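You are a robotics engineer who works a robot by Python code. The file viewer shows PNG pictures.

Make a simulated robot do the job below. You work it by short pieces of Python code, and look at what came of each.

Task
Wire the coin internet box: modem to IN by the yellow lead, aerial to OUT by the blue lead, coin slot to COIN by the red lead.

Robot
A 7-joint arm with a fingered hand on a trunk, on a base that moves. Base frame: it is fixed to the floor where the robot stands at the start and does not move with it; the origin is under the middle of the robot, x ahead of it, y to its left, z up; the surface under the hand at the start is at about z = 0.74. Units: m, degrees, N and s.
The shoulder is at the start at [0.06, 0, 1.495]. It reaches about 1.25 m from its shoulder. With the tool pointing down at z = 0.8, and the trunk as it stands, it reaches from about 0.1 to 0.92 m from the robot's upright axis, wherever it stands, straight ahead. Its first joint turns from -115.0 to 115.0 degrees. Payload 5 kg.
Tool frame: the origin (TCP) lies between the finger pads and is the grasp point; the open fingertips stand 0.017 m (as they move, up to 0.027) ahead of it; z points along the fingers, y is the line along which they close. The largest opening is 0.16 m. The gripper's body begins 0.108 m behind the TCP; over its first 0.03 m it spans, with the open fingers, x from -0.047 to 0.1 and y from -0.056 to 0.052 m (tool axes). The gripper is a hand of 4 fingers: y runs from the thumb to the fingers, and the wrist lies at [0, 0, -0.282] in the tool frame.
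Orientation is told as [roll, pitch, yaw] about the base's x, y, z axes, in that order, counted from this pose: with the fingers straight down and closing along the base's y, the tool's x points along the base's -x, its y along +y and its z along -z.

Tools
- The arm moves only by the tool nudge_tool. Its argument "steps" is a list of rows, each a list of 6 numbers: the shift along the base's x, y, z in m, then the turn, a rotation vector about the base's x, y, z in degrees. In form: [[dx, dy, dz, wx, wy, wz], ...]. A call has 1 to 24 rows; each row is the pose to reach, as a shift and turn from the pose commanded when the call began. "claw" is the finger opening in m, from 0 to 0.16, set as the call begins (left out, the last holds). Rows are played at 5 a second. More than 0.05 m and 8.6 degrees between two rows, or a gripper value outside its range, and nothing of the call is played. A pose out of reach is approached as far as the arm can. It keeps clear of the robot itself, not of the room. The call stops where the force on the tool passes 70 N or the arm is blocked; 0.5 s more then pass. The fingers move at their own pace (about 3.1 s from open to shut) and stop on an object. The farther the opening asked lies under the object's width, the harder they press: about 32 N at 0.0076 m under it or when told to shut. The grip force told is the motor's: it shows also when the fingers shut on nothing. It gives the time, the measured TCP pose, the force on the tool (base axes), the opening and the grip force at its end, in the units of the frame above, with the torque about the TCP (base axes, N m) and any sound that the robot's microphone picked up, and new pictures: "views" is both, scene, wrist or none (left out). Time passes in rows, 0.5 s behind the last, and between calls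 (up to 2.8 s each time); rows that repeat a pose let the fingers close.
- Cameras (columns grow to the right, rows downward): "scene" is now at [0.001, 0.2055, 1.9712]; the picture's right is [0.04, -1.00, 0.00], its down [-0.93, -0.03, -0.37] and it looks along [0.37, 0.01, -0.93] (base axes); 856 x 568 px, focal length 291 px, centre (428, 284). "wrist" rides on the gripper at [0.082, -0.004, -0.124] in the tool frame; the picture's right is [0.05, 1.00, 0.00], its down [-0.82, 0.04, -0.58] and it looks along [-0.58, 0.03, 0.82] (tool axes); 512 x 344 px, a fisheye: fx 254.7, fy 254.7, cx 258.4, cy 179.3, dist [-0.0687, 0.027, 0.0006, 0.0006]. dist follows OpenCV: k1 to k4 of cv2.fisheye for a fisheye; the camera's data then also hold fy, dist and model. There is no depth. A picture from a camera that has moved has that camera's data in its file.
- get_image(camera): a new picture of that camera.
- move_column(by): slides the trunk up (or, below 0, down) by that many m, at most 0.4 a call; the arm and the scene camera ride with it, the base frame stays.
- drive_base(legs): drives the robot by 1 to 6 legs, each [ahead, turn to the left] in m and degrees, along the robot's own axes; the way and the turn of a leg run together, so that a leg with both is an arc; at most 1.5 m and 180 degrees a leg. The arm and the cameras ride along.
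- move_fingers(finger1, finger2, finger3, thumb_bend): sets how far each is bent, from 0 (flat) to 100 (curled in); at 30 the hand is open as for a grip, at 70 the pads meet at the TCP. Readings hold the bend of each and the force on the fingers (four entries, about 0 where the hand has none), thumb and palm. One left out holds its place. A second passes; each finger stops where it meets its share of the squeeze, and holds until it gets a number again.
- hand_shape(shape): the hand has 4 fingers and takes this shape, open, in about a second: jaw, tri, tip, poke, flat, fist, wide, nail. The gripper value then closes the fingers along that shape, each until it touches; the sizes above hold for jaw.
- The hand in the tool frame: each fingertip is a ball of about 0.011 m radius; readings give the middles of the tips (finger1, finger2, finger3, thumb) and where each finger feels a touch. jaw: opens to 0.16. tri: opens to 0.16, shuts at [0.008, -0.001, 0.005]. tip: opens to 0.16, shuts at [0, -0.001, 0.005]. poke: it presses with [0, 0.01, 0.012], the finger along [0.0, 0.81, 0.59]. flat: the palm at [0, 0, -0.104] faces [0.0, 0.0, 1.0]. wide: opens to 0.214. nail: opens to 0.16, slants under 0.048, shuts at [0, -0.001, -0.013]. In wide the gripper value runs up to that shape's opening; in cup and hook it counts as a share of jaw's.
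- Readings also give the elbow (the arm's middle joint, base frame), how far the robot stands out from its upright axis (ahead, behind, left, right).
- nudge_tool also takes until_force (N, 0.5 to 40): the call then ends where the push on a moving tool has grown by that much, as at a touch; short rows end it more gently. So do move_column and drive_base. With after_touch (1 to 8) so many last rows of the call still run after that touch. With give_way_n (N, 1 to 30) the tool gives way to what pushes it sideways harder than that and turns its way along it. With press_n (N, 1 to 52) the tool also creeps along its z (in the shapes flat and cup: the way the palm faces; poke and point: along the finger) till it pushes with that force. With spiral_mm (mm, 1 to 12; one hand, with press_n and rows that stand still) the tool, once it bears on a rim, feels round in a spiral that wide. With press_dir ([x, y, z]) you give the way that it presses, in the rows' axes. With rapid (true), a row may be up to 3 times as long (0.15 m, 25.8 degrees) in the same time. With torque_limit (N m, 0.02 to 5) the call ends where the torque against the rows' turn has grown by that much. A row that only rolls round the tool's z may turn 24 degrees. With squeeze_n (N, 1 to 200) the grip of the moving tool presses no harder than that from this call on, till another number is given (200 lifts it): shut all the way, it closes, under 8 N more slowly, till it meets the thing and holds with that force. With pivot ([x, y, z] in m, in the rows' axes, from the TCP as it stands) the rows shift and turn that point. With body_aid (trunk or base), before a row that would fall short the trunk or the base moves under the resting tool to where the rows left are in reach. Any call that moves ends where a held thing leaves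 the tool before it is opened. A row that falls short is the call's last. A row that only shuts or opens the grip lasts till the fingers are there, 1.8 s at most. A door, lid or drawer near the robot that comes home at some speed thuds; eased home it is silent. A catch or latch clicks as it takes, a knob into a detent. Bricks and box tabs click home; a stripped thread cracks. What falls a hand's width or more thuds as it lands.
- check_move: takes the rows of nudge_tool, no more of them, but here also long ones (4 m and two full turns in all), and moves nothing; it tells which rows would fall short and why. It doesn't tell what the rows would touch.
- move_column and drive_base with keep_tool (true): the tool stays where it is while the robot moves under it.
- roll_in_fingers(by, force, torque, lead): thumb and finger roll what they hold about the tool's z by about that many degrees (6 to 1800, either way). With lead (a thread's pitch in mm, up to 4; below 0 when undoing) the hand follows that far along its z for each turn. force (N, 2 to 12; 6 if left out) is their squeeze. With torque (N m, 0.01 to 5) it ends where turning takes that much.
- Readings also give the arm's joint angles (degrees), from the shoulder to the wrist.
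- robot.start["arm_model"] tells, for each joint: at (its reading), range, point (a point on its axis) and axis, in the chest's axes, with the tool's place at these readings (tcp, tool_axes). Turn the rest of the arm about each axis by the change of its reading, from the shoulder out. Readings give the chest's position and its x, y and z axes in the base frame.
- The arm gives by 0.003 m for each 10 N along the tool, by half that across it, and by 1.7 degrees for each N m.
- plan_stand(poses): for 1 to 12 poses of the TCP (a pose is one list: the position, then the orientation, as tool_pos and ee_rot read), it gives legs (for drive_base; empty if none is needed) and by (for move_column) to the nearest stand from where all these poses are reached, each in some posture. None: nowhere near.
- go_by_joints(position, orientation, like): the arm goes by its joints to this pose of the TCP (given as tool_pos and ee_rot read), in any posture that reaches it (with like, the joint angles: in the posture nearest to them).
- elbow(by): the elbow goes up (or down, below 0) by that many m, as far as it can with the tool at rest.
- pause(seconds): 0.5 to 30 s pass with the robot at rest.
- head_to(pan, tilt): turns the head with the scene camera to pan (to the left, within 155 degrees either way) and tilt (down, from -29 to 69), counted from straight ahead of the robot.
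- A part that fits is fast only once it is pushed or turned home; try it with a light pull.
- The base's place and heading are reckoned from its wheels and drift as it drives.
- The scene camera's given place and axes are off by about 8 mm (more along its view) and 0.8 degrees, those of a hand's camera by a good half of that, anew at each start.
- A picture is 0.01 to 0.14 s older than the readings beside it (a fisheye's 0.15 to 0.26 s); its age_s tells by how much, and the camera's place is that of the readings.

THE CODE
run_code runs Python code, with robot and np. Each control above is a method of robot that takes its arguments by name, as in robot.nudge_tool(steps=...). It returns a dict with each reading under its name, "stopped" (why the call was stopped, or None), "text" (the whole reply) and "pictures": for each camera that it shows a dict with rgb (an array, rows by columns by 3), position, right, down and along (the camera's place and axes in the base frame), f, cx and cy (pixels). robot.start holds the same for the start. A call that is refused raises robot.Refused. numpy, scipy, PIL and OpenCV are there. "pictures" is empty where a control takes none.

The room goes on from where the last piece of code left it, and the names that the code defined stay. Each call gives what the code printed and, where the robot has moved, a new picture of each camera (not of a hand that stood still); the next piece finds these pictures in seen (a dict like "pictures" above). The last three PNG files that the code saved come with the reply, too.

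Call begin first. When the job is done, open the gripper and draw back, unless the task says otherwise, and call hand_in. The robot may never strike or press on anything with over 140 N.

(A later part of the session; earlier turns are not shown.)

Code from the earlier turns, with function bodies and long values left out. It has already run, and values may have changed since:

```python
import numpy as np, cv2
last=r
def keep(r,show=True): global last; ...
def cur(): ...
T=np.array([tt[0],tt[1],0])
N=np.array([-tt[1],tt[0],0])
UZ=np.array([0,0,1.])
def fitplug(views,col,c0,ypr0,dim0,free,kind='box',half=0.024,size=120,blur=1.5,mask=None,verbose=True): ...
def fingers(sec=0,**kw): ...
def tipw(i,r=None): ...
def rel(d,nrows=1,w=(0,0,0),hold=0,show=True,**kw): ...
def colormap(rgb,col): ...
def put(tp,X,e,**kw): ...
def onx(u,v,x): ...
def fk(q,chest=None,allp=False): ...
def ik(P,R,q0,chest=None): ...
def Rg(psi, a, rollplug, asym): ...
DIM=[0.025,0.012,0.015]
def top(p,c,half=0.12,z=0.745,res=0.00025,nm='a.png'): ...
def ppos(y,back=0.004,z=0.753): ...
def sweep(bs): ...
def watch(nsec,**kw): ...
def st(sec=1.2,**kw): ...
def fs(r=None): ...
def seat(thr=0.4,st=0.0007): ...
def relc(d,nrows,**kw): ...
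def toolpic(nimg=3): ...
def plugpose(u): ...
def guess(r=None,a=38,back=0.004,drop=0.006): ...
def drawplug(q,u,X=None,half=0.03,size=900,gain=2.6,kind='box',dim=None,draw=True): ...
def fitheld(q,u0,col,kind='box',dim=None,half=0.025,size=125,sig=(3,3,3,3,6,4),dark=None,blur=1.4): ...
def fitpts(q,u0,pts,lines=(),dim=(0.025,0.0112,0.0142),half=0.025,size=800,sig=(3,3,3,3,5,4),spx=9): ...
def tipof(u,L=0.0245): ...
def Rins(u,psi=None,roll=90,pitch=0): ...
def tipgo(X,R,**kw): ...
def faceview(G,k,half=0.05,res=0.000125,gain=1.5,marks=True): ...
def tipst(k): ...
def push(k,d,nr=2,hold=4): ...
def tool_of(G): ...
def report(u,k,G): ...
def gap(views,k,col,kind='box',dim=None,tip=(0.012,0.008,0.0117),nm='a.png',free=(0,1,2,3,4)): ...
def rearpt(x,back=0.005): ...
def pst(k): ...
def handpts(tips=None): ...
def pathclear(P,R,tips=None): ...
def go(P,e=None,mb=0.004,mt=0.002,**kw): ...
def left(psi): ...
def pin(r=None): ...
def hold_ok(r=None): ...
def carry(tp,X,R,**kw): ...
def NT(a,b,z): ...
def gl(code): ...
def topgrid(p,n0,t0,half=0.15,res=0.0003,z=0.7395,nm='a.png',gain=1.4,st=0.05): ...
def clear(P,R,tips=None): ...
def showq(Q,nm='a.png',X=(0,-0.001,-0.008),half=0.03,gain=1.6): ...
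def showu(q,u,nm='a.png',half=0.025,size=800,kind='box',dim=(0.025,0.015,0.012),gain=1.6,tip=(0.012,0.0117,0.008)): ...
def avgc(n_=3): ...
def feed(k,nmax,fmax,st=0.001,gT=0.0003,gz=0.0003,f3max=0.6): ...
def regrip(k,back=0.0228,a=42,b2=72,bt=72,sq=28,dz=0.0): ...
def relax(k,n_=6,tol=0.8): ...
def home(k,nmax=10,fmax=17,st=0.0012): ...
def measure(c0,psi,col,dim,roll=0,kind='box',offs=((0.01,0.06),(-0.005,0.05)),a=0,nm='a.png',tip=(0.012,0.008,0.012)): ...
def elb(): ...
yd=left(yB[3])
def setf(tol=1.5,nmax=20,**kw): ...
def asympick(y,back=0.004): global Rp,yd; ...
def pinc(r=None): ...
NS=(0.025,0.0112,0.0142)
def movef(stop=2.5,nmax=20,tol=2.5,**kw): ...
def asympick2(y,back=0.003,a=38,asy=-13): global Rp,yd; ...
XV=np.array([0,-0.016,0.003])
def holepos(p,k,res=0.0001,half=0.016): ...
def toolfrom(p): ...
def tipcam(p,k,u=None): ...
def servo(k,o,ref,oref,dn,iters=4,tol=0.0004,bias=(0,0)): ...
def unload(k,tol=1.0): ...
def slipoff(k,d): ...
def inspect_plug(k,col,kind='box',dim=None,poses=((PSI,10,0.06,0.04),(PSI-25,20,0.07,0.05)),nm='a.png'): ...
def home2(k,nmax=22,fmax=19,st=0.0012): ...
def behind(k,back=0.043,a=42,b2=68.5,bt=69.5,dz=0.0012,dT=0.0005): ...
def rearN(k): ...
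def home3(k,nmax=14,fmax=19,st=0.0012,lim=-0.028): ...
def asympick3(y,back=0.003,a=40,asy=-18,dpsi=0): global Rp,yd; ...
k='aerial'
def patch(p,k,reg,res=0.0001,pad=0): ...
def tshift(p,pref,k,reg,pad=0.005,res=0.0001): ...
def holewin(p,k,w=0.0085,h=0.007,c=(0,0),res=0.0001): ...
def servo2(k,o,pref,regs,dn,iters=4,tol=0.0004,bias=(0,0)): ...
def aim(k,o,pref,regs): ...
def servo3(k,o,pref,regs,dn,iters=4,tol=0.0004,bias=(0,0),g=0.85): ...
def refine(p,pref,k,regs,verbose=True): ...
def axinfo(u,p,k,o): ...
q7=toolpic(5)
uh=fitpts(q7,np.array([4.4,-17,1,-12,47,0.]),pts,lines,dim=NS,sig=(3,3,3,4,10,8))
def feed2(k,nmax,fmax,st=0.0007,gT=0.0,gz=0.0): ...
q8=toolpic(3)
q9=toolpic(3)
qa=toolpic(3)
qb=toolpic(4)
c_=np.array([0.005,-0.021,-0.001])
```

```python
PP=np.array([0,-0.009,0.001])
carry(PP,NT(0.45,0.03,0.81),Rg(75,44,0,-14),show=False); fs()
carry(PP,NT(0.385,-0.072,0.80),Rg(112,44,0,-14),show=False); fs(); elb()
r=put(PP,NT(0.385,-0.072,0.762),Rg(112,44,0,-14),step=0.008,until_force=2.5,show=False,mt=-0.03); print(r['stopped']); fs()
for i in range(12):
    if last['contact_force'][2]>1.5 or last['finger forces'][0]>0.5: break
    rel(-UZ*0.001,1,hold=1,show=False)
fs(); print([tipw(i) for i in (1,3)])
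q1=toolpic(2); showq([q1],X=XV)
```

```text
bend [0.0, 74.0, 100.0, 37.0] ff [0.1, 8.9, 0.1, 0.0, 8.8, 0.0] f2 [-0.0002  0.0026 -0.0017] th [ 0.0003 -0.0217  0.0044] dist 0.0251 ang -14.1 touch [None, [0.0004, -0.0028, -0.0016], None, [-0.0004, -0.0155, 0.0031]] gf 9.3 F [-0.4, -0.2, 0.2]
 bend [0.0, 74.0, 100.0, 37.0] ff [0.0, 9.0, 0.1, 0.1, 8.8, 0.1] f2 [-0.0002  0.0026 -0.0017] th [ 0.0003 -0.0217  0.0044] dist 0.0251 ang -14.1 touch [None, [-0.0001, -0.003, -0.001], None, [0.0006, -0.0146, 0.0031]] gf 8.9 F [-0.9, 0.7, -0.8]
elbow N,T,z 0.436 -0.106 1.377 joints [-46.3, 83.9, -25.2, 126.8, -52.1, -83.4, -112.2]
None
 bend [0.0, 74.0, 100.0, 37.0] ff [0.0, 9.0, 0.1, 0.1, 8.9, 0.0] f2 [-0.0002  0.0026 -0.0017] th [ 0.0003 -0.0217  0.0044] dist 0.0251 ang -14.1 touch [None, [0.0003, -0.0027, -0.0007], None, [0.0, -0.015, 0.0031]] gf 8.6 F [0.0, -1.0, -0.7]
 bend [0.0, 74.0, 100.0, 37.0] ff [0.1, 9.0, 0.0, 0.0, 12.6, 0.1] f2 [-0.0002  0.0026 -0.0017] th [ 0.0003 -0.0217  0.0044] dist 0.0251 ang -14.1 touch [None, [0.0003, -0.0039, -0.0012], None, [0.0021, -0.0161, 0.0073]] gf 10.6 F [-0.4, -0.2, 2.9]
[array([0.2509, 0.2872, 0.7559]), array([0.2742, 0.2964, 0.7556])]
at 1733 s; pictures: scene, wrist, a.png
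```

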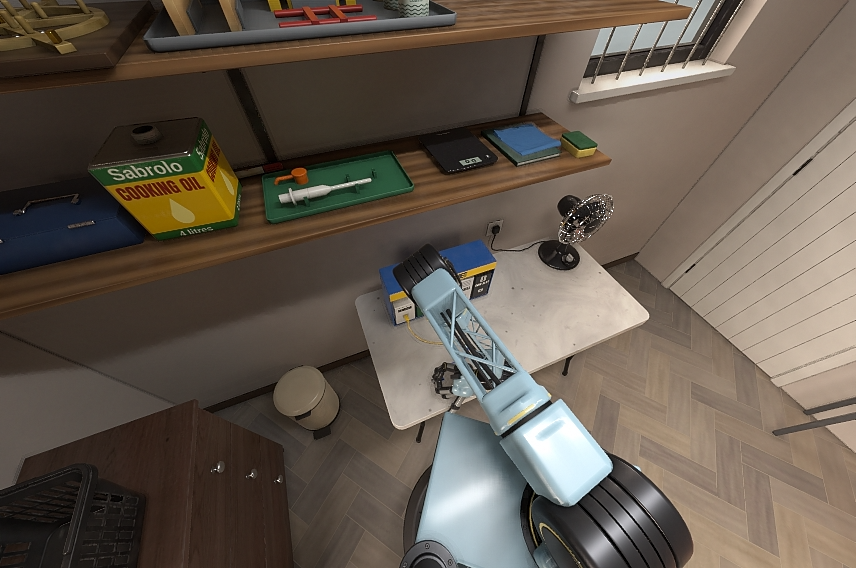

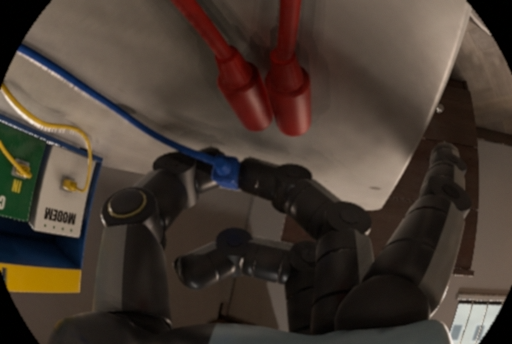

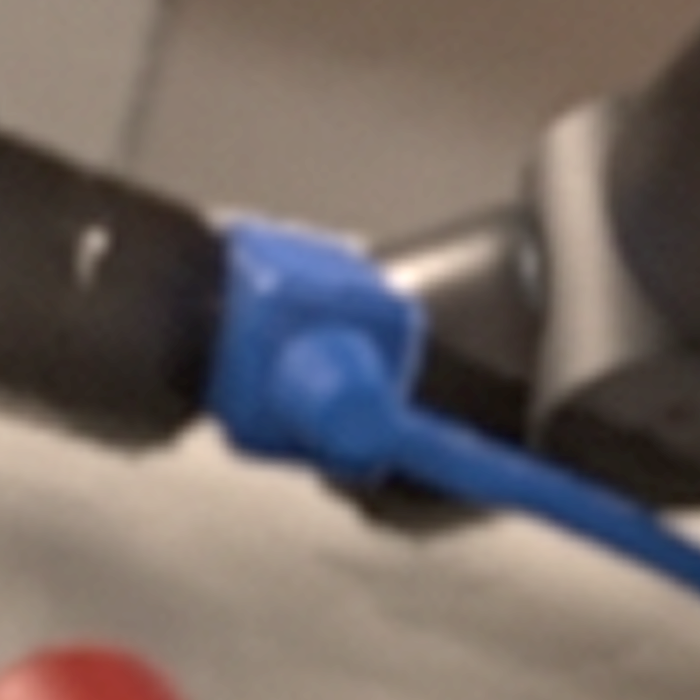

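```python
rel(UZ*0.0015,1,hold=1,show=False)
fingers(0.5,finger2=71,thumb_bend=56); fs()
q1=toolpic(2)
rel(UZ*0.05,6,show=False); fs()
go(NT(0.385,-0.055,0.81),Rg(111,0,0,0),show=False)
rel([0,0,0],show=False,squeeze_n=200)
setf(finger1=0,finger3=100,finger2=60,thumb_bend=54,tol=2.1)
y,V=measure(NT(0.379,-0.055,0.747),111,'blue',DIM)
print(y[:3]@N,y[:3]@T)
a2=fitplug(V,'blue',y[:3]/1000,[y[3],0,0],[0.025,0.012,0.0142],[0,1,3,6,7])
showq([q1],X=XV,nm='b.png')
```

```text
bend [0.0, 71.0, 100.0, 61.0] ff [0.1, 1.1, 0.1, 0.0, 0.1, 0.0] tips [[0.0301, 0.1263, -0.016], [-0.0002, 0.0105, 0.0029], [-0.03, -0.0243, -0.052], [-0.0003, -0.0302, 0.0042]] w 0.1452 gf 0.1
 bend [0.0, 71.0, 100.0, 61.0] ff [0.1, 1.1, 0.1, 0.0, 0.1, 0.0] f2 [-0.0002  0.0105  0.0029] th [-0.0003 -0.0302  0.0042] dist 0.0407 ang -1.8 touch [None, [0.0064, 0.0059, 0.0145], None, None] gf 0.1 F [1.9, 1.5, 1.7]
 bend [0.0, 71.0, 100.0, 61.0] ff [0.1, 0.0, 0.0, 0.1, 0.0, 0.1] f2 [-0.0007  0.0083  0.0045] th [-0.0003 -0.0302  0.0042] dist 0.0385 ang 0.4 touch None gf 0.0 F [-0.2, 0.0, -0.2]
setf 1 calls
 bend [0.0, 60.0, 100.0, 54.0] ff [0.1, 0.0, 0.0, 0.0, 0.0, 0.0] f2 [0.0005 0.03   0.0065] th [ 0.0008 -0.0437  0.0043] dist 0.0737 ang 1.7 touch None gf 0.0 F [-0.3, -0.6, 0.4]
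fit c [263.8256 285.4232 747.    ] ypr [99.1414  0.      0.    ] dim [25. 12. 15.] rms 0.14579222185422863
383.23033648738476 -64.84496067215137
fit c [264.157  283.9665 747.    ] ypr [100.0666   0.       0.    ] dim [28.5519 11.4236 14.2   ] rms 0.20641858871169141
at 1743 s; pictures: scene, wrist, a.png, b.png
```

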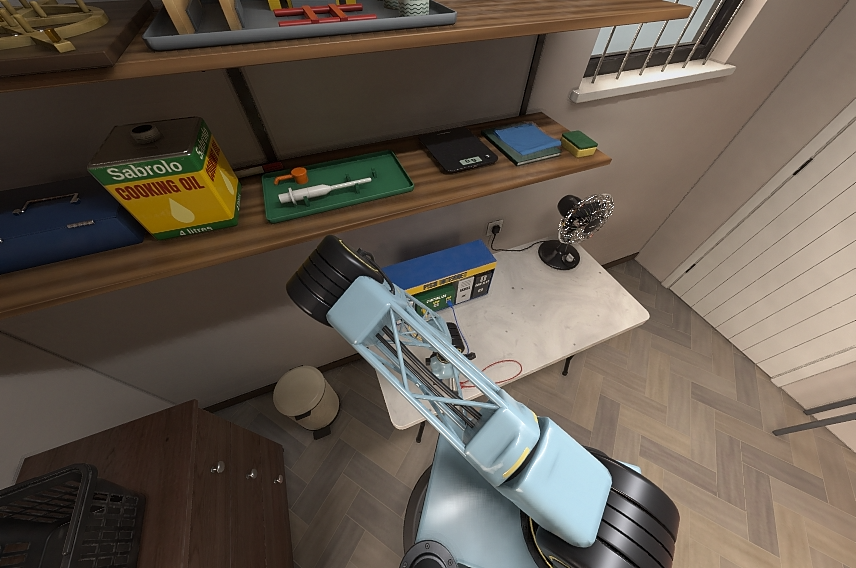

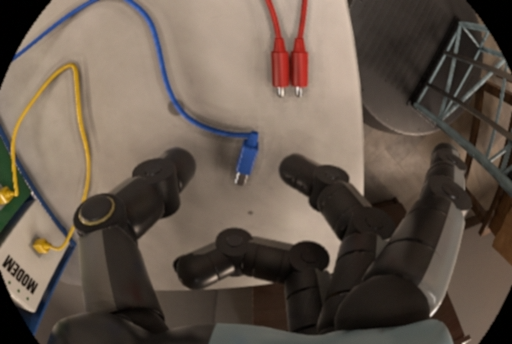

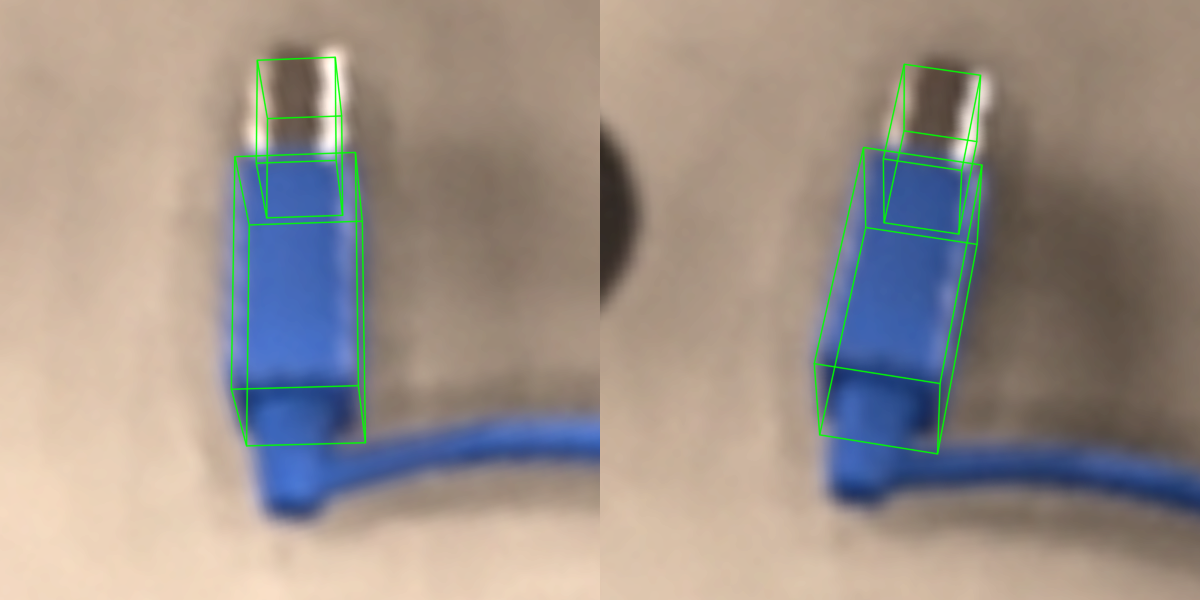

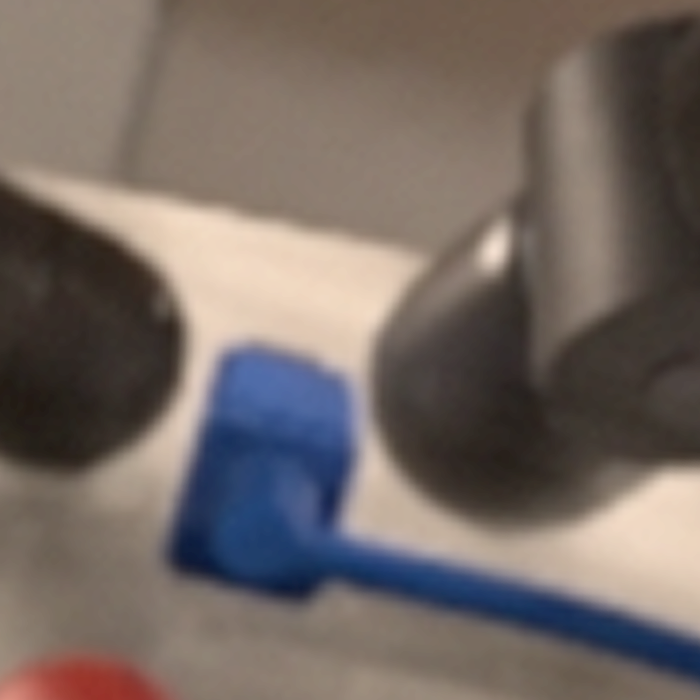

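```python
q=asympick3(y,back=0.003,a=41,asy=-17)
rel(-yd*0.001-UZ*0.0002,1,hold=2,show=False); fs()
fingers(0.5,thumb_bend=57.5); fs()
q1=toolpic(2)
fingers(0.5,thumb_bend=60); fs(); print([tipw(i) for i in (1,3)])
q2=toolpic(2)
showq([q,q1,q2],X=XV)
```

```text
setf 1 calls
 bend [0.0, 75.0, 100.0, 55.0] ff [0.1, 0.0, 0.0, 0.0, 0.0, 0.1] f2 [-0.0004 -0.001  -0.0025] th [ 0.0001 -0.0431  0.0041] dist 0.0426 ang -8.9 touch None gf 0.0 F [-0.2, 0.1, -1.5]
elbow N,T,z 0.424 -0.156 1.326 joints [-51.6, 89.5, -21.5, 129.5, -31.4, -87.5, -107.5]
None
 bend [0.0, 76.0, 100.0, 55.0] ff [0.0, 0.0, 0.0, 0.0, 0.0, 0.0] f2 [ 0.0009 -0.0022 -0.003 ] th [ 0.0001 -0.0431  0.0041] dist 0.0415 ang -9.8 touch None gf 0.2 F [-0.3, 0.6, 0.4]
 bend [0.0, 76.0, 100.0, 55.0] ff [0.1, 3.9, 0.0, 0.0, 0.1, 0.0] f2 [-0.0004 -0.0034 -0.0028] th [ 0.0001 -0.0431  0.0041] dist 0.0403 ang -9.9 touch [None, [0.0063, 0.0016, 0.0062], None, None] gf 2.3 F [-1.3, -0.8, 3.7]
[array([0.2473, 0.281 , 0.7519]), array([0.2873, 0.2839, 0.7552])] [263.8256 285.4232 747.    ]
 bend [0.0, 76.0, 100.0, 55.0] ff [0.1, 4.9, 0.0, 0.0, 0.0, 0.1] f2 [ 0.0004 -0.0023 -0.0021] th [ 0.0001 -0.0431  0.0041] dist 0.0413 ang -8.6 touch [None, [0.0058, 0.0032, 0.0059], None, None] gf 2.7 F [-0.9, -0.7, 5.0]
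bend [0.0, 76.0, 100.0, 57.0] ff [0.1, 1.6, 0.1, 0.0, 2.1, 0.0] tips [[0.0301, 0.1263, -0.016], [0.0003, -0.0023, -0.0023], [-0.03, -0.0243, -0.052], [-0.0003, -0.0398, 0.0043]] w 0.1551 gf 2.4
 bend [0.0, 76.0, 100.0, 57.0] ff [0.1, 1.6, 0.1, 0.0, 2.1, 0.0] f2 [ 0.0003 -0.0023 -0.0023] th [-0.0003 -0.0398  0.0043] dist 0.0381 ang -10.0 touch [None, [0.0057, 0.0032, 0.0059], None, [0.0069, -0.0455, 0.019]] gf 2.4 F [0.2, 0.0, 3.5]
bend [0.0, 77.0, 100.0, 58.0] ff [0.0, 6.6, 0.0, 0.0, 10.7, 0.0] tips [[0.0301, 0.1263, -0.016], [-0.0004, -0.0046, -0.0037], [-0.03, -0.0243, -0.052], [0.0, -0.0347, 0.0029]] w 0.1504 gf 8.7
 bend [0.0, 77.0, 100.0, 58.0] ff [0.0, 6.6, 0.0, 0.0, 10.7, 0.0] f2 [-0.0004 -0.0046 -0.0037] th [ 0.     -0.0347  0.0029] dist 0.0308 ang -12.4 touch [None, [0.0017, -0.012, -0.0012], None, [0.0039, -0.0302, 0.0069]] gf 8.7 F [-1.2, 0.6, 4.0]
[array([0.2496, 0.281 , 0.7522]), array([0.2803, 0.2841, 0.7539])]
at 1759 s; pictures: scene, wrist, a.png
```

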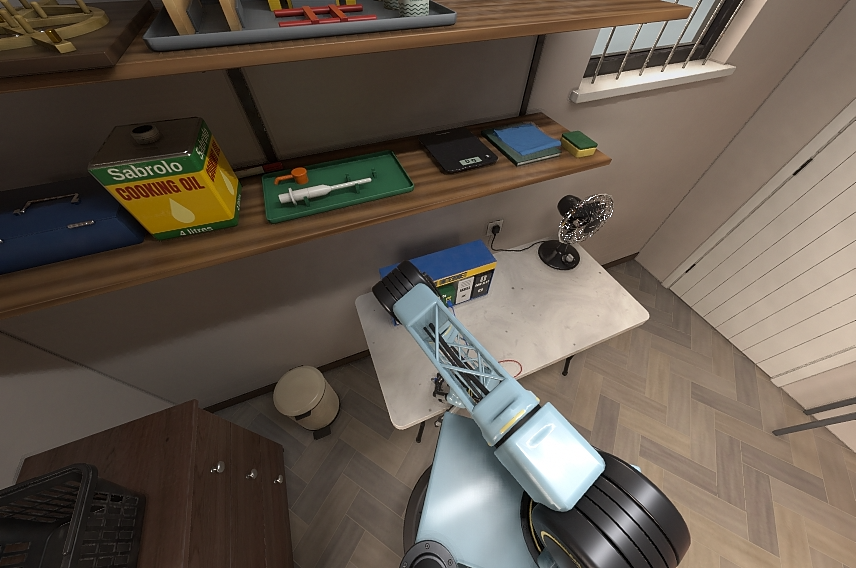

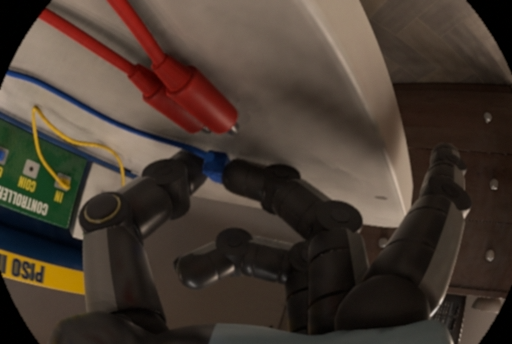

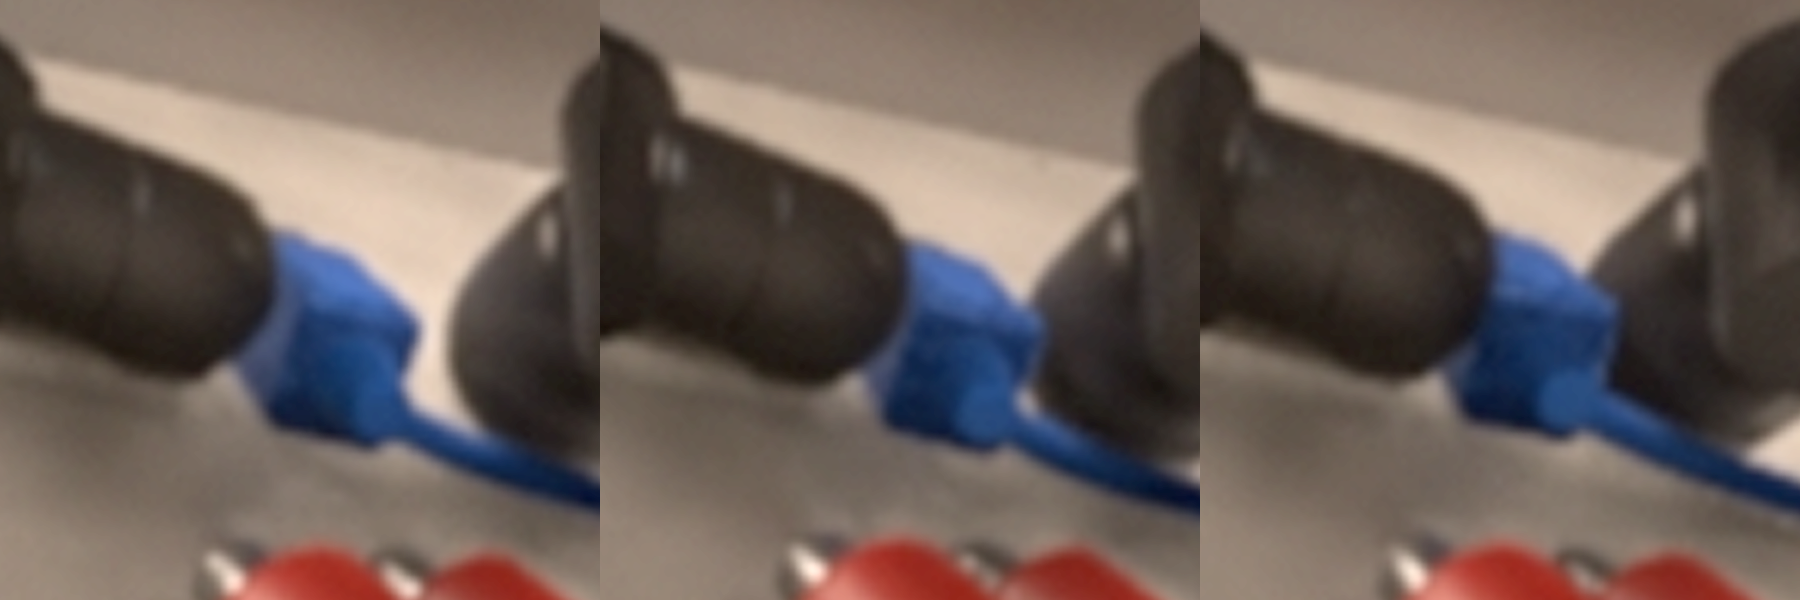

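```python
relc(UZ*0.005,4,show=False,mt=-0.03); rel([0,0,0],hold=2,show=False); fs()
qa=toolpic(2)
relc(UZ*0.006,3,show=False,mt=-0.03)
for i in range(4):
    rel(N*0.0007*(1 if i%2 else -1),1,hold=4,show=False); fs()
keep(robot.pause(seconds=2),False); fs()
qb=toolpic(4); showq([q2,qa,qb],X=XV)
showu(qb,np.array([2.5,-17,3,-11,42,0.]),nm='b.png',dim=NS,tip=(0.012,0.008,0.0117),gain=2.2)
```

```text
bend [0.0, 75.0, 100.0, 61.0] ff [0.0, 4.0, 0.0, 0.1, 4.0, 0.0] f2 [ 0.0003  0.0017 -0.0016] th [-0.0003 -0.0298  0.0033] dist 0.0319 ang -8.8 touch [None, [0.0001, -0.0068, -0.0001], None, [-0.0002, -0.02, 0.0023]] gf 3.7 F [0.1, -0.6, 0.0]
 bend [0.0, 77.0, 100.0, 57.0] ff [0.1, 1.6, 0.1, 0.1, 1.5, 0.1] f2 [ 0.0001 -0.0051 -0.0021] th [-0.0006 -0.0371  0.0029] dist 0.0324 ang -8.9 touch [None, [0.001, -0.0132, -0.0012], None, [0.0002, -0.0258, 0.0006]] gf 1.7 F [0.1, -0.1, -0.7]
 bend [0.0, 77.0, 100.0, 57.0] ff [0.1, 1.6, 0.1, 0.0, 1.6, 0.0] f2 [-0.0001 -0.0039 -0.0035] th [-0.0006 -0.0371  0.0029] dist 0.0338 ang -10.9 touch [None, [-0.0002, -0.0133, -0.0005], None, [-0.0002, -0.0257, 0.0008]] gf 2.0 F [0.1, 0.3, 0.3]
 bend [0.0, 77.0, 100.0, 57.0] ff [0.1, 1.6, 0.0, 0.0, 1.7, 0.0] f2 [-0.0001 -0.0039 -0.0035] th [-0.0006 -0.0371  0.0029] dist 0.0338 ang -10.9 touch [None, [0.0001, -0.013, -0.0009], None, [-0.0003, -0.0265, 0.0013]] gf 1.6 F [0.1, -0.5, -0.4]
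 bend [0.0, 77.0, 100.0, 57.0] ff [0.1, 1.6, 0.1, 0.0, 1.7, 0.0] f2 [-0.0001 -0.0039 -0.0035] th [-0.0006 -0.0371  0.0029] dist 0.0338 ang -10.9 touch [None, [-0.0006, -0.0123, -0.0009], None, [-0.0002, -0.0262, 0.0016]] gf 1.6 F [-0.2, -0.3, -0.2]
 bend [0.0, 77.0, 100.0, 57.0] ff [0.1, 1.5, 0.1, 0.0, 1.7, 0.1] f2 [-0.0001 -0.0039 -0.0035] th [-0.0006 -0.0371  0.0029] dist 0.0338 ang -10.9 touch [None, [-0.0005, -0.0125, -0.0009], None, [0.0004, -0.0253, 0.0013]] gf 1.3 F [1.0, -0.4, 0.8]
 bend [0.0, 77.0, 100.0, 57.0] ff [0.0, 1.6, 0.1, 0.0, 1.7, 0.0] f2 [-0.0001 -0.0039 -0.0035] th [-0.0006 -0.0371  0.0029] dist 0.0338 ang -10.9 touch [None, [0.0, -0.0132, -0.0011], None, [-0.0002, -0.026, 0.0007]] gf 1.4 F [-0.9, 0.1, -0.6]
 bend [0.0, 77.0, 100.0, 57.0] ff [0.0, 1.6, 0.0, 0.0, 1.7, 0.0] f2 [-0.0001 -0.0039 -0.0035] th [-0.0006 -0.0371  0.0029] dist 0.0338 ang -10.9 touch [None, [-0.0003, -0.0132, -0.0007], None, [-0.0003, -0.026, 0.0011]] gf 1.7 F [0.2, 1.0, 0.3]
at 1769 s; pictures: scene, wrist, a.png, b.png
```

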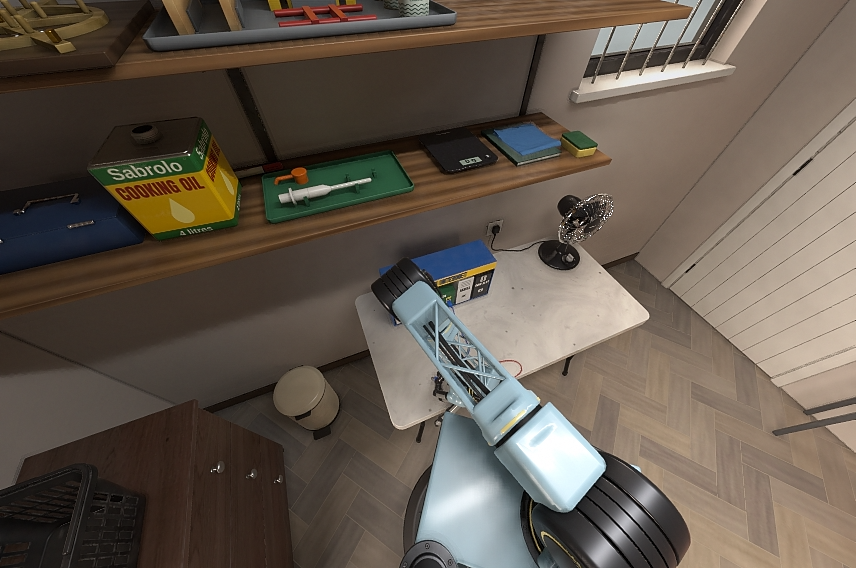

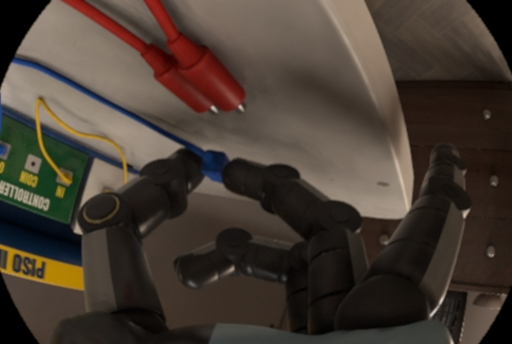

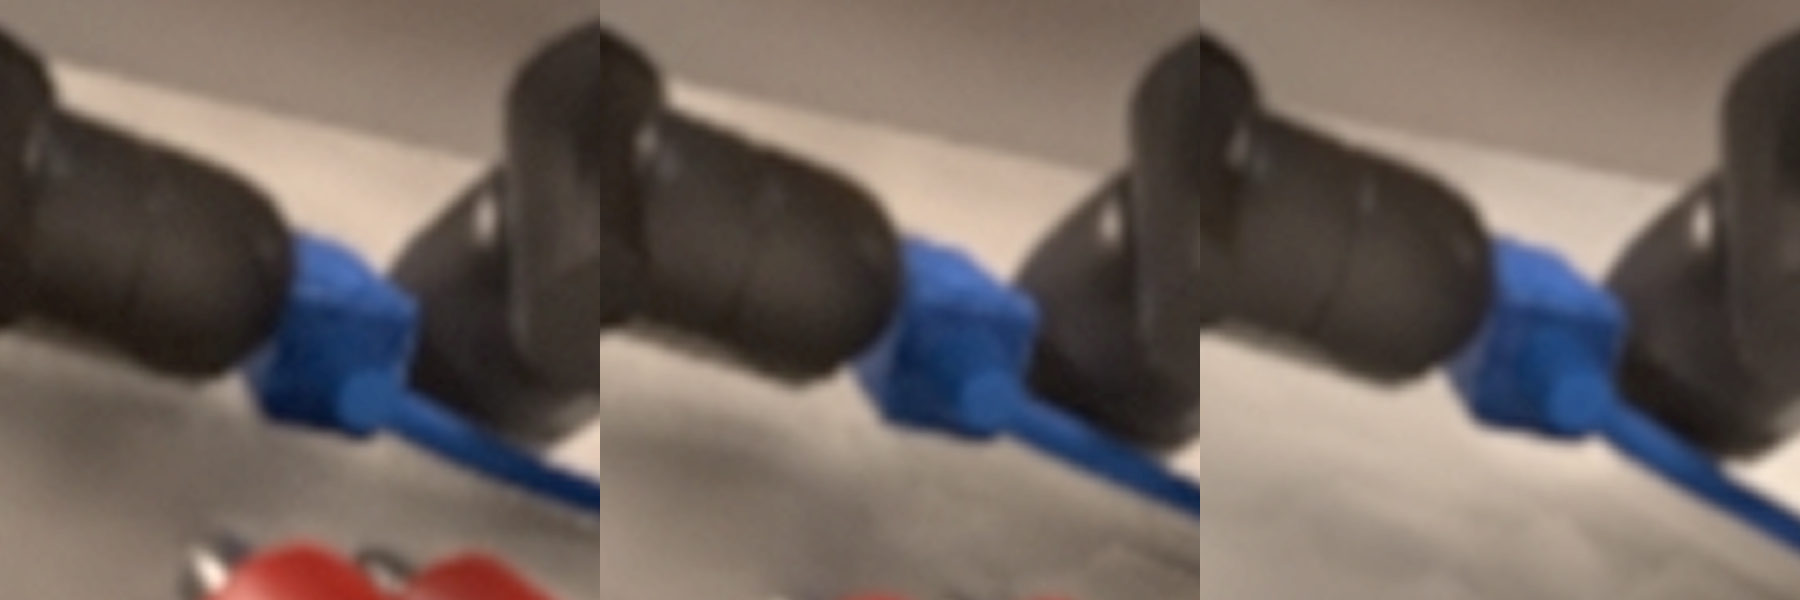

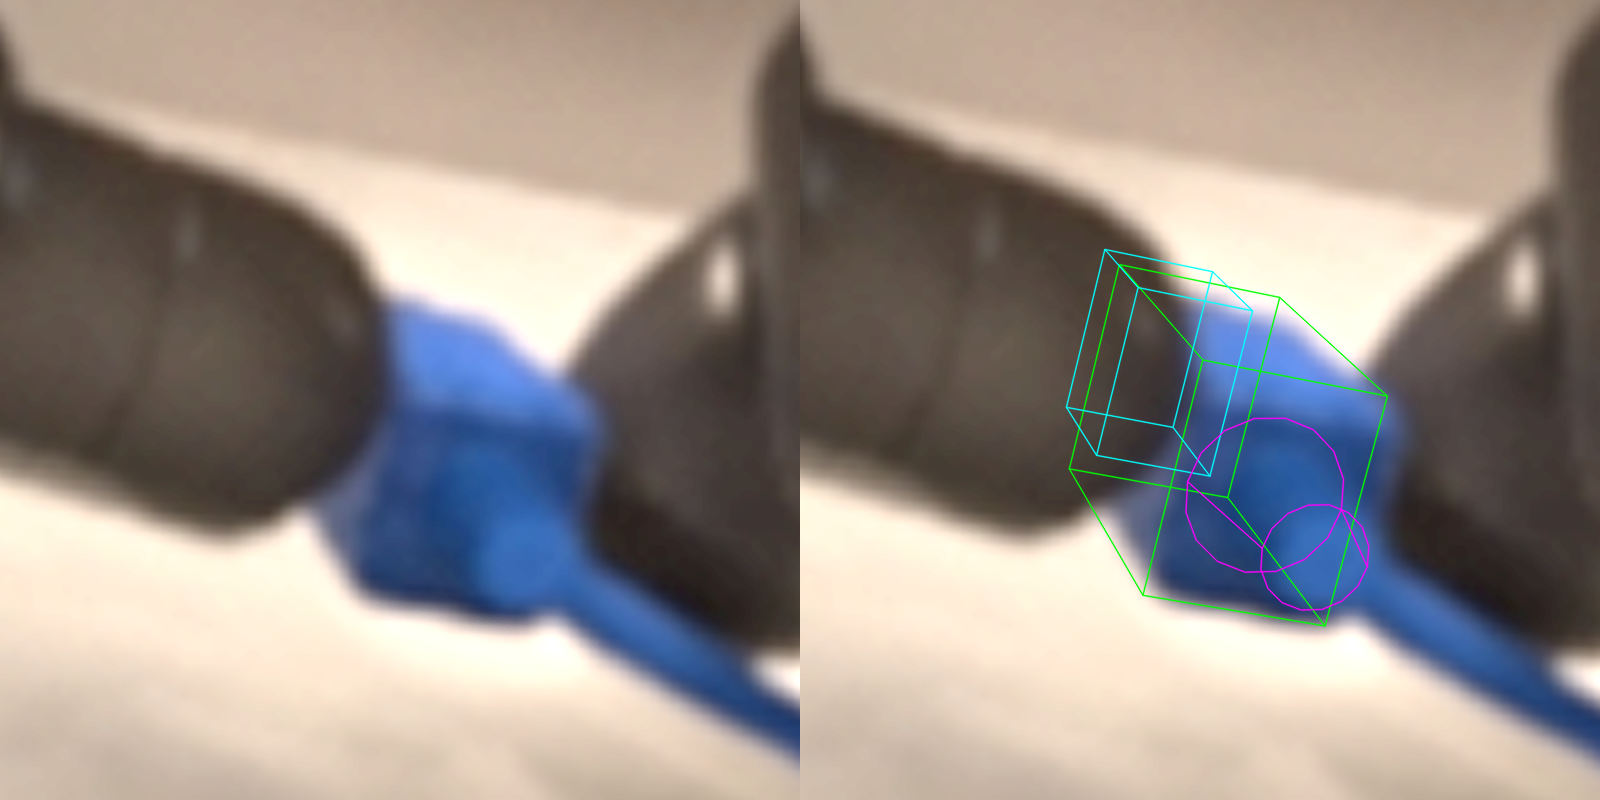

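```python
relc(-UZ*0.006,3,show=False,mt=-0.03)
rel([0,0,0],hold=2,show=False,squeeze_n=20); fs()
fingers(0,thumb_bend=72); fs()
for i in range(5):
    keep(robot.pause(seconds=0.5),False); fs()
qa=toolpic(2)
for i in range(4):
    rel(N*0.0007*(1 if i%2 else -1),1,hold=4,show=False); fs()
qb=toolpic(4); showq([qa,qb],X=XV)
```

```text
bend [0.0, 77.0, 100.0, 57.0] ff [0.0, 1.6, 0.0, 0.1, 1.6, 0.0] f2 [-0.0001 -0.0039 -0.0035] th [-0.0006 -0.0371  0.0029] dist 0.0338 ang -10.9 touch [None, [-0.0001, -0.0137, -0.0013], None, [0.0002, -0.0264, 0.0009]] gf 1.6 F [0.2, 0.2, -0.2]
 bend [0.0, 76.0, 100.0, 59.0] ff [0.1, 0.7, 0.1, 0.0, 0.5, 0.1] f2 [ 0.0008 -0.0011 -0.0025] th [ 0.0003 -0.0345  0.0051] dist 0.0343 ang -12.8 touch [None, [-0.0002, -0.0113, -0.0001], None, [0.0001, -0.0227, 0.0032]] gf 1.1 F [0.9, 0.0, -0.2]
bend [0.0, 75.0, 100.0, 63.0] ff [0.0, 6.1, 0.1, 0.0, 6.6, 0.1] tips [[0.0301, 0.1263, -0.016], [0.0008, -0.0011, -0.0025], [-0.03, -0.0243, -0.052], [0.0005, -0.0311, 0.0074]] w 0.1467 gf 6.4
 bend [0.0, 75.0, 100.0, 63.0] ff [0.0, 6.1, 0.1, 0.0, 6.6, 0.1] f2 [ 0.0008 -0.0011 -0.0025] th [ 0.0005 -0.0311  0.0074] dist 0.0316 ang -18.3 touch [None, [-0.0028, -0.0081, 0.0022], None, [-0.0004, -0.0211, 0.004]] gf 6.4 F [0.9, 0.1, 1.2]
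 bend [0.0, 75.0, 100.0, 63.0] ff [0.0, 6.1, 0.0, 0.0, 6.6, 0.1] f2 [ 0.0008 -0.0011 -0.0025] th [ 0.0005 -0.0311  0.0074] dist 0.0316 ang -18.3 touch [None, [-0.0021, -0.0089, 0.0021], None, [0.001, -0.0214, 0.0038]] gf 5.8 F [0.8, 0.6, 1.2]
 bend [0.0, 75.0, 100.0, 63.0] ff [0.0, 6.1, 0.0, 0.0, 6.7, 0.0] f2 [ 0.0008 -0.0011 -0.0025] th [ 0.0005 -0.0311  0.0074] dist 0.0316 ang -18.3 touch [None, [-0.0027, -0.0077, 0.0019], None, [0.0, -0.0215, 0.0034]] gf 6.2 F [0.2, -0.1, 0.8]
 bend [0.0, 75.0, 100.0, 63.0] ff [0.0, 6.1, 0.1, 0.0, 6.7, 0.0] f2 [ 0.0008 -0.0011 -0.0025] th [ 0.0005 -0.0311  0.0074] dist 0.0316 ang -18.3 touch [None, [-0.0023, -0.0082, 0.0019], None, [-0.0005, -0.0209, 0.004]] gf 6.1 F [0.3, -0.2, -0.1]
 bend [0.0, 75.0, 100.0, 63.0] ff [0.0, 6.1, 0.0, 0.0, 6.6, 0.1] f2 [ 0.0008 -0.0011 -0.0025] th [ 0.0005 -0.0311  0.0074] dist 0.0316 ang -18.3 touch [None, [-0.0026, -0.0082, 0.0021], None, [0.0001, -0.0214, 0.0043]] gf 6.9 F [1.3, -0.4, 1.1]
 bend [0.0, 75.0, 100.0, 63.0] ff [0.0, 6.1, 0.0, 0.1, 6.7, 0.1] f2 [ 0.0008 -0.0011 -0.0025] th [ 0.0005 -0.0311  0.0074] dist 0.0316 ang -18.3 touch [None, [-0.0016, -0.0081, 0.0017], None, [-0.0002, -0.0206, 0.0038]] gf 6.4 F [0.9, 0.1, 1.6]
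 bend [0.0, 75.0, 100.0, 63.0] ff [0.0, 6.1, 0.0, 0.0, 6.6, 0.0] f2 [ 0.0008 -0.0011 -0.0025] th [ 0.0005 -0.0311  0.0074] dist 0.0316 ang -18.3 touch [None, [-0.0013, -0.0078, 0.0026], None, [-0.0003, -0.0213, 0.0038]] gf 6.5 F [0.8, 0.5, 2.1]
 bend [0.0, 75.0, 100.0, 63.0] ff [0.0, 6.5, 0.1, 0.0, 6.1, 0.0] f2 [ 0.0008 -0.0011 -0.0025] th [ 0.0005 -0.0311  0.0074] dist 0.0316 ang -18.3 touch [None, [-0.0012, -0.0079, 0.0029], None, [-0.0003, -0.0214, 0.004]] gf 6.9 F [0.0, -0.2, 0.7]
 bend [0.0, 75.0, 100.0, 63.0] ff [0.0, 6.1, 0.0, 0.0, 6.2, 0.1] f2 [ 0.0008 -0.0011 -0.0025] th [ 0.0005 -0.0311  0.0074] dist 0.0316 ang -18.3 touch [None, [-0.0012, -0.0079, 0.0019], None, [0.0001, -0.0208, 0.005]] gf 6.1 F [-1.0, 1.7, 0.8]
 bend [0.0, 75.0, 100.0, 63.0] ff [0.0, 6.3, 0.1, 0.0, 6.2, 0.0] f2 [ 0.0008 -0.0011 -0.0025] th [ 0.0005 -0.0311  0.0074] dist 0.0316 ang -18.3 touch [None, [-0.0009, -0.0077, 0.0017], None, [-0.0002, -0.021, 0.0036]] gf 6.1 F [0.4, 0.3, -0.6]
at 1778 s; pictures: scene, wrist, a.png
```

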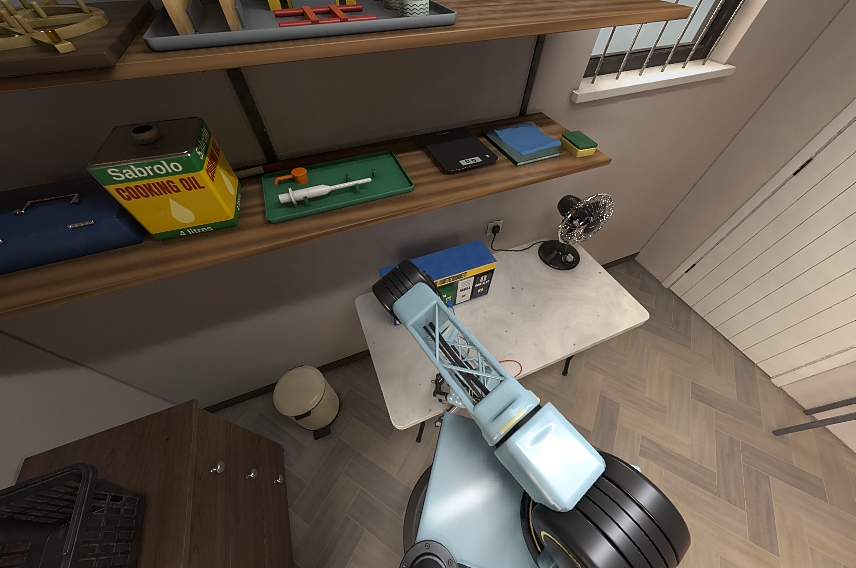

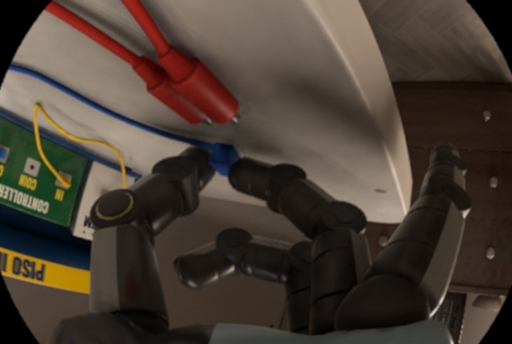

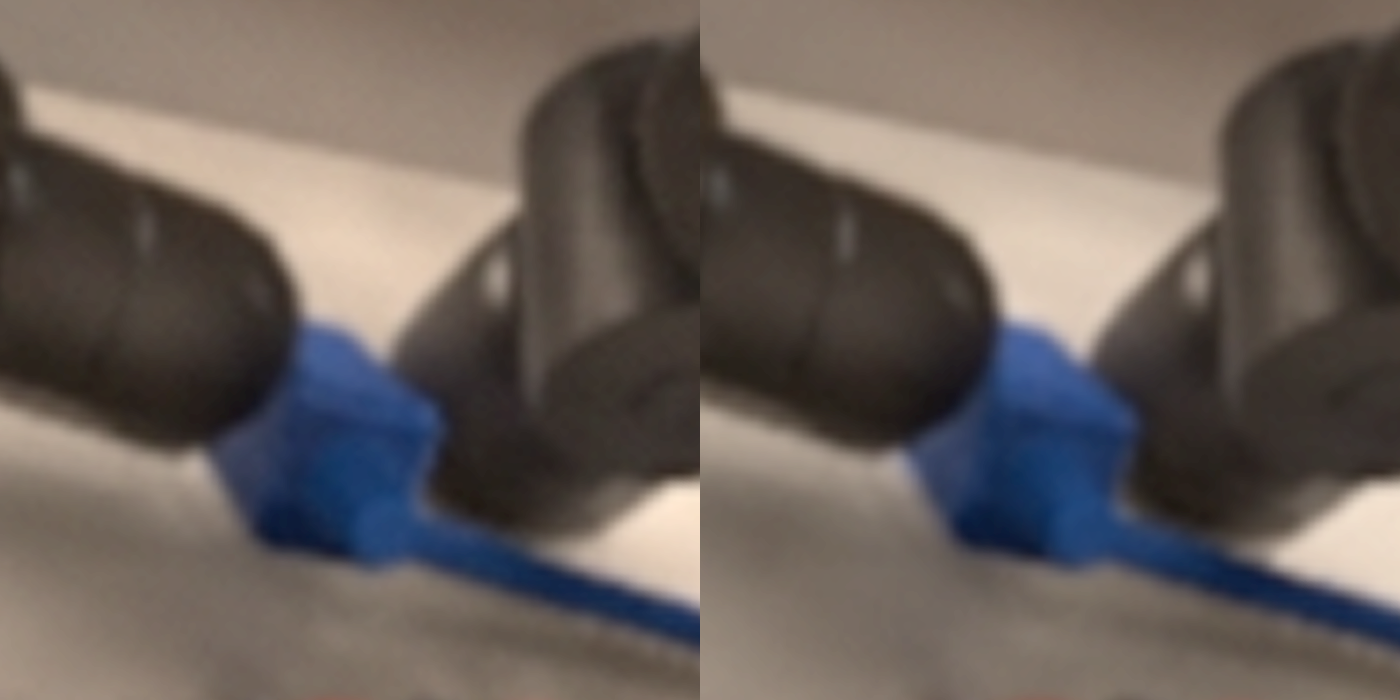

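```python
print([tipw(i) for i in (1,3)])
for i in range(8):
    rel(-UZ*0.0008,1,hold=2,show=False); fs(); print('    z',[round(tipw(j)[2],4) for j in (1,3)],last['mean force'])
    if last['mean force'][2]>9: break
qa=toolpic(2); showq([qb,qa],X=XV)
```

```text
[array([0.2459, 0.2796, 0.7546]), array([0.277 , 0.2853, 0.7542])]
 bend [0.0, 76.0, 100.0, 63.0] ff [0.0, 6.9, 0.0, 0.0, 6.7, 0.0] f2 [-0.0001 -0.0005 -0.0034] th [ 0.0005 -0.0311  0.0074] dist 0.0325 ang -19.4 touch [None, [-0.0016, -0.0077, 0.0033], None, [0.0, -0.0213, 0.0029]] gf 6.8 F [-1.3, 0.1, 3.0]
    z [np.float64(0.7553), np.float64(0.7538)] [-0.41, -0.34, 3.03]
 bend [0.0, 76.0, 100.0, 63.0] ff [0.0, 7.1, 0.0, 0.0, 6.8, 0.0] f2 [-0.0001 -0.0005 -0.0034] th [ 0.0005 -0.0311  0.0074] dist 0.0325 ang -19.4 touch [None, [-0.0024, -0.008, 0.0039], None, [0.0001, -0.0207, 0.004]] gf 6.5 F [-1.4, 0.3, 4.4]
    z [np.float64(0.7552), np.float64(0.7538)] [-0.42, -0.38, 4.08]
 bend [0.0, 75.0, 100.0, 63.0] ff [0.1, 7.9, 0.0, 0.0, 7.8, 0.0] f2 [ 0.0001 -0.002  -0.0019] th [ 0.0005 -0.0311  0.0074] dist 0.0306 ang -17.7 touch [None, [-0.0007, -0.0081, 0.0031], None, [0.0013, -0.0222, 0.0044]] gf 7.7 F [-0.7, 0.1, 6.4]
    z [np.float64(0.7532), np.float64(0.7528)] [-0.27, -0.05, 6.43]
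 bend [0.0, 75.0, 100.0, 63.0] ff [0.1, 9.0, 0.0, 0.0, 8.5, 0.0] f2 [ 0.0001 -0.002  -0.0019] th [ 0.0005 -0.0311  0.0074] dist 0.0306 ang -17.7 touch [None, [-0.0004, -0.0085, 0.0033], None, [0.0003, -0.0239, 0.0061]] gf 8.7 F [-1.3, -0.7, 7.3]
    z [np.float64(0.7532), np.float64(0.7528)] [-2.54, -0.39, 7.44]
 bend [0.0, 75.0, 100.0, 63.0] ff [0.0, 6.1, 0.0, 0.0, 6.8, 0.1] f2 [-0.0002  0.     -0.0018] th [ 0.0005 -0.0311  0.0074] dist 0.0324 ang -16.5 touch [None, [-0.0005, -0.0076, 0.0017], None, [0.0014, -0.0234, 0.0054]] gf 6.5 F [-0.2, -0.1, 3.2]
    z [np.float64(0.7528), np.float64(0.7528)] [0.21, -1.83, 9.06]
at 1783 s; pictures: scene, wrist, a.png
```

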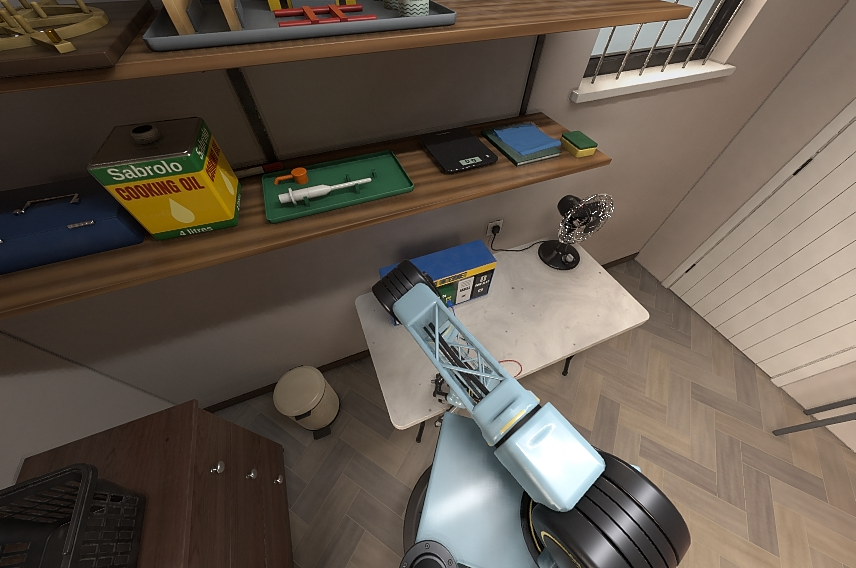

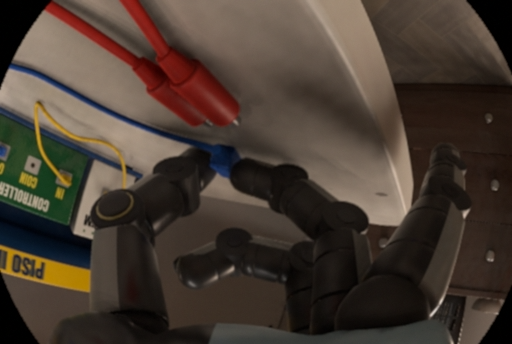

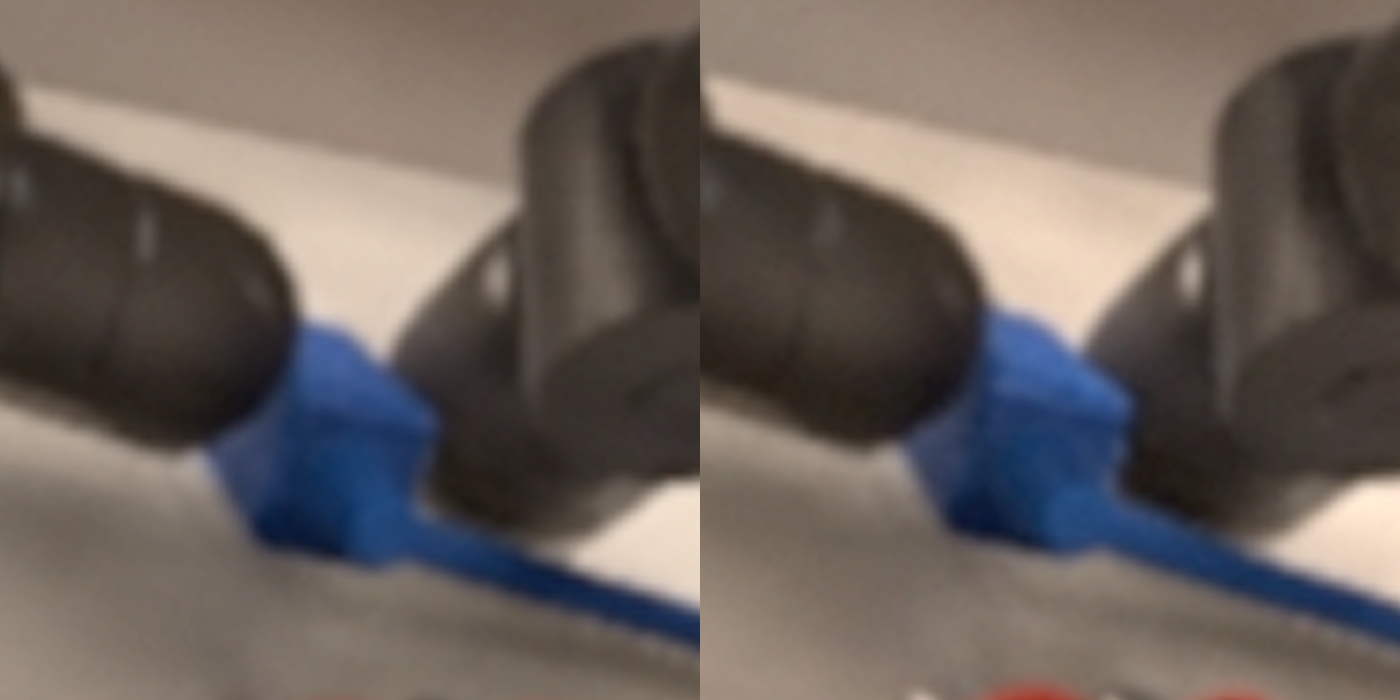

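```python
rel(UZ*0.003,2,hold=2,show=False); fs()
fingers(0.5,thumb_bend=55); fs()
setf(finger2=76,thumb_bend=55,tol=1.1)
rel(yd*0.0012+UZ*0.001,2,hold=2,show=False,squeeze_n=19); fs()
setf(finger2=76,thumb_bend=55,tol=1.1)
for i in range(12):
    if max(last['finger forces'])>0.5: break
    rel([0,0,-0.0006],hold=1,show=False)
fs(); print([tipw(i) for i in (1,3)],y[:3])
q1=toolpic(2); showq([q1],X=XV)
```

```text
bend [0.0, 76.0, 100.0, 63.0] ff [0.1, 6.9, 0.0, 0.1, 6.9, 0.0] f2 [ 0.0002 -0.0015 -0.0022] th [ 0.0005 -0.0311  0.0074] dist 0.0311 ang -18.0 touch [None, [0.0003, -0.0092, 0.0022], None, [0.0001, -0.0216, 0.0038]] gf 6.6 F [0.4, 0.2, -1.0]
bend [0.0, 76.0, 100.0, 55.0] ff [0.0, 0.0, 0.1, 0.0, 0.0, 0.1] tips [[0.0301, 0.1263, -0.016], [0.0004, -0.0017, -0.0026], [-0.03, -0.0243, -0.052], [-0.0007, -0.0426, 0.004]] w 0.1582 gf 0.1
 bend [0.0, 76.0, 100.0, 55.0] ff [0.0, 0.0, 0.1, 0.0, 0.0, 0.1] f2 [ 0.0004 -0.0017 -0.0026] th [-0.0007 -0.0426  0.004 ] dist 0.0414 ang -9.2 touch None gf 0.1 F [-0.5, 0.3, 0.0]
setf 1 calls
 bend [0.0, 76.0, 100.0, 55.0] ff [0.0, 0.0, 0.1, 0.1, 0.1, 0.0] f2 [ 0.0004 -0.0017 -0.0026] th [-0.0007 -0.0426  0.004 ] dist 0.0414 ang -9.2 touch None gf 0.1 F [1.0, 0.2, 0.0]
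 bend [0.0, 76.0, 100.0, 55.0] ff [0.0, 0.0, 0.1, 0.0, 0.0, 0.0] f2 [ 0.0004 -0.0017 -0.0026] th [-0.0007 -0.0426  0.004 ] dist 0.0414 ang -9.2 touch None gf 0.1 F [-0.3, 1.0, -1.3]
setf 1 calls
 bend [0.0, 76.0, 100.0, 55.0] ff [0.1, 0.0, 0.1, 0.0, 0.1, 0.0] f2 [ 0.0004 -0.0017 -0.0026] th [-0.0007 -0.0426  0.004 ] dist 0.0414 ang -9.2 touch None gf 0.1 F [-0.4, -0.4, -0.3]
 bend [0.0, 76.0, 100.0, 55.0] ff [0.0, 0.9, 0.1, 0.0, 0.0, 0.1] f2 [ 0.0004 -0.0017 -0.0026] th [-0.0007 -0.0426  0.004 ] dist 0.0414 ang -9.2 touch [None, [0.0055, 0.0022, 0.0056], None, None] gf 0.8 F [-0.4, 0.6, 0.5]
[array([0.2461, 0.28  , 0.7506]), array([0.287 , 0.2838, 0.7558])] [263.8256 285.4232 747.    ]
at 1794 s; pictures: scene, wrist, a.png
```

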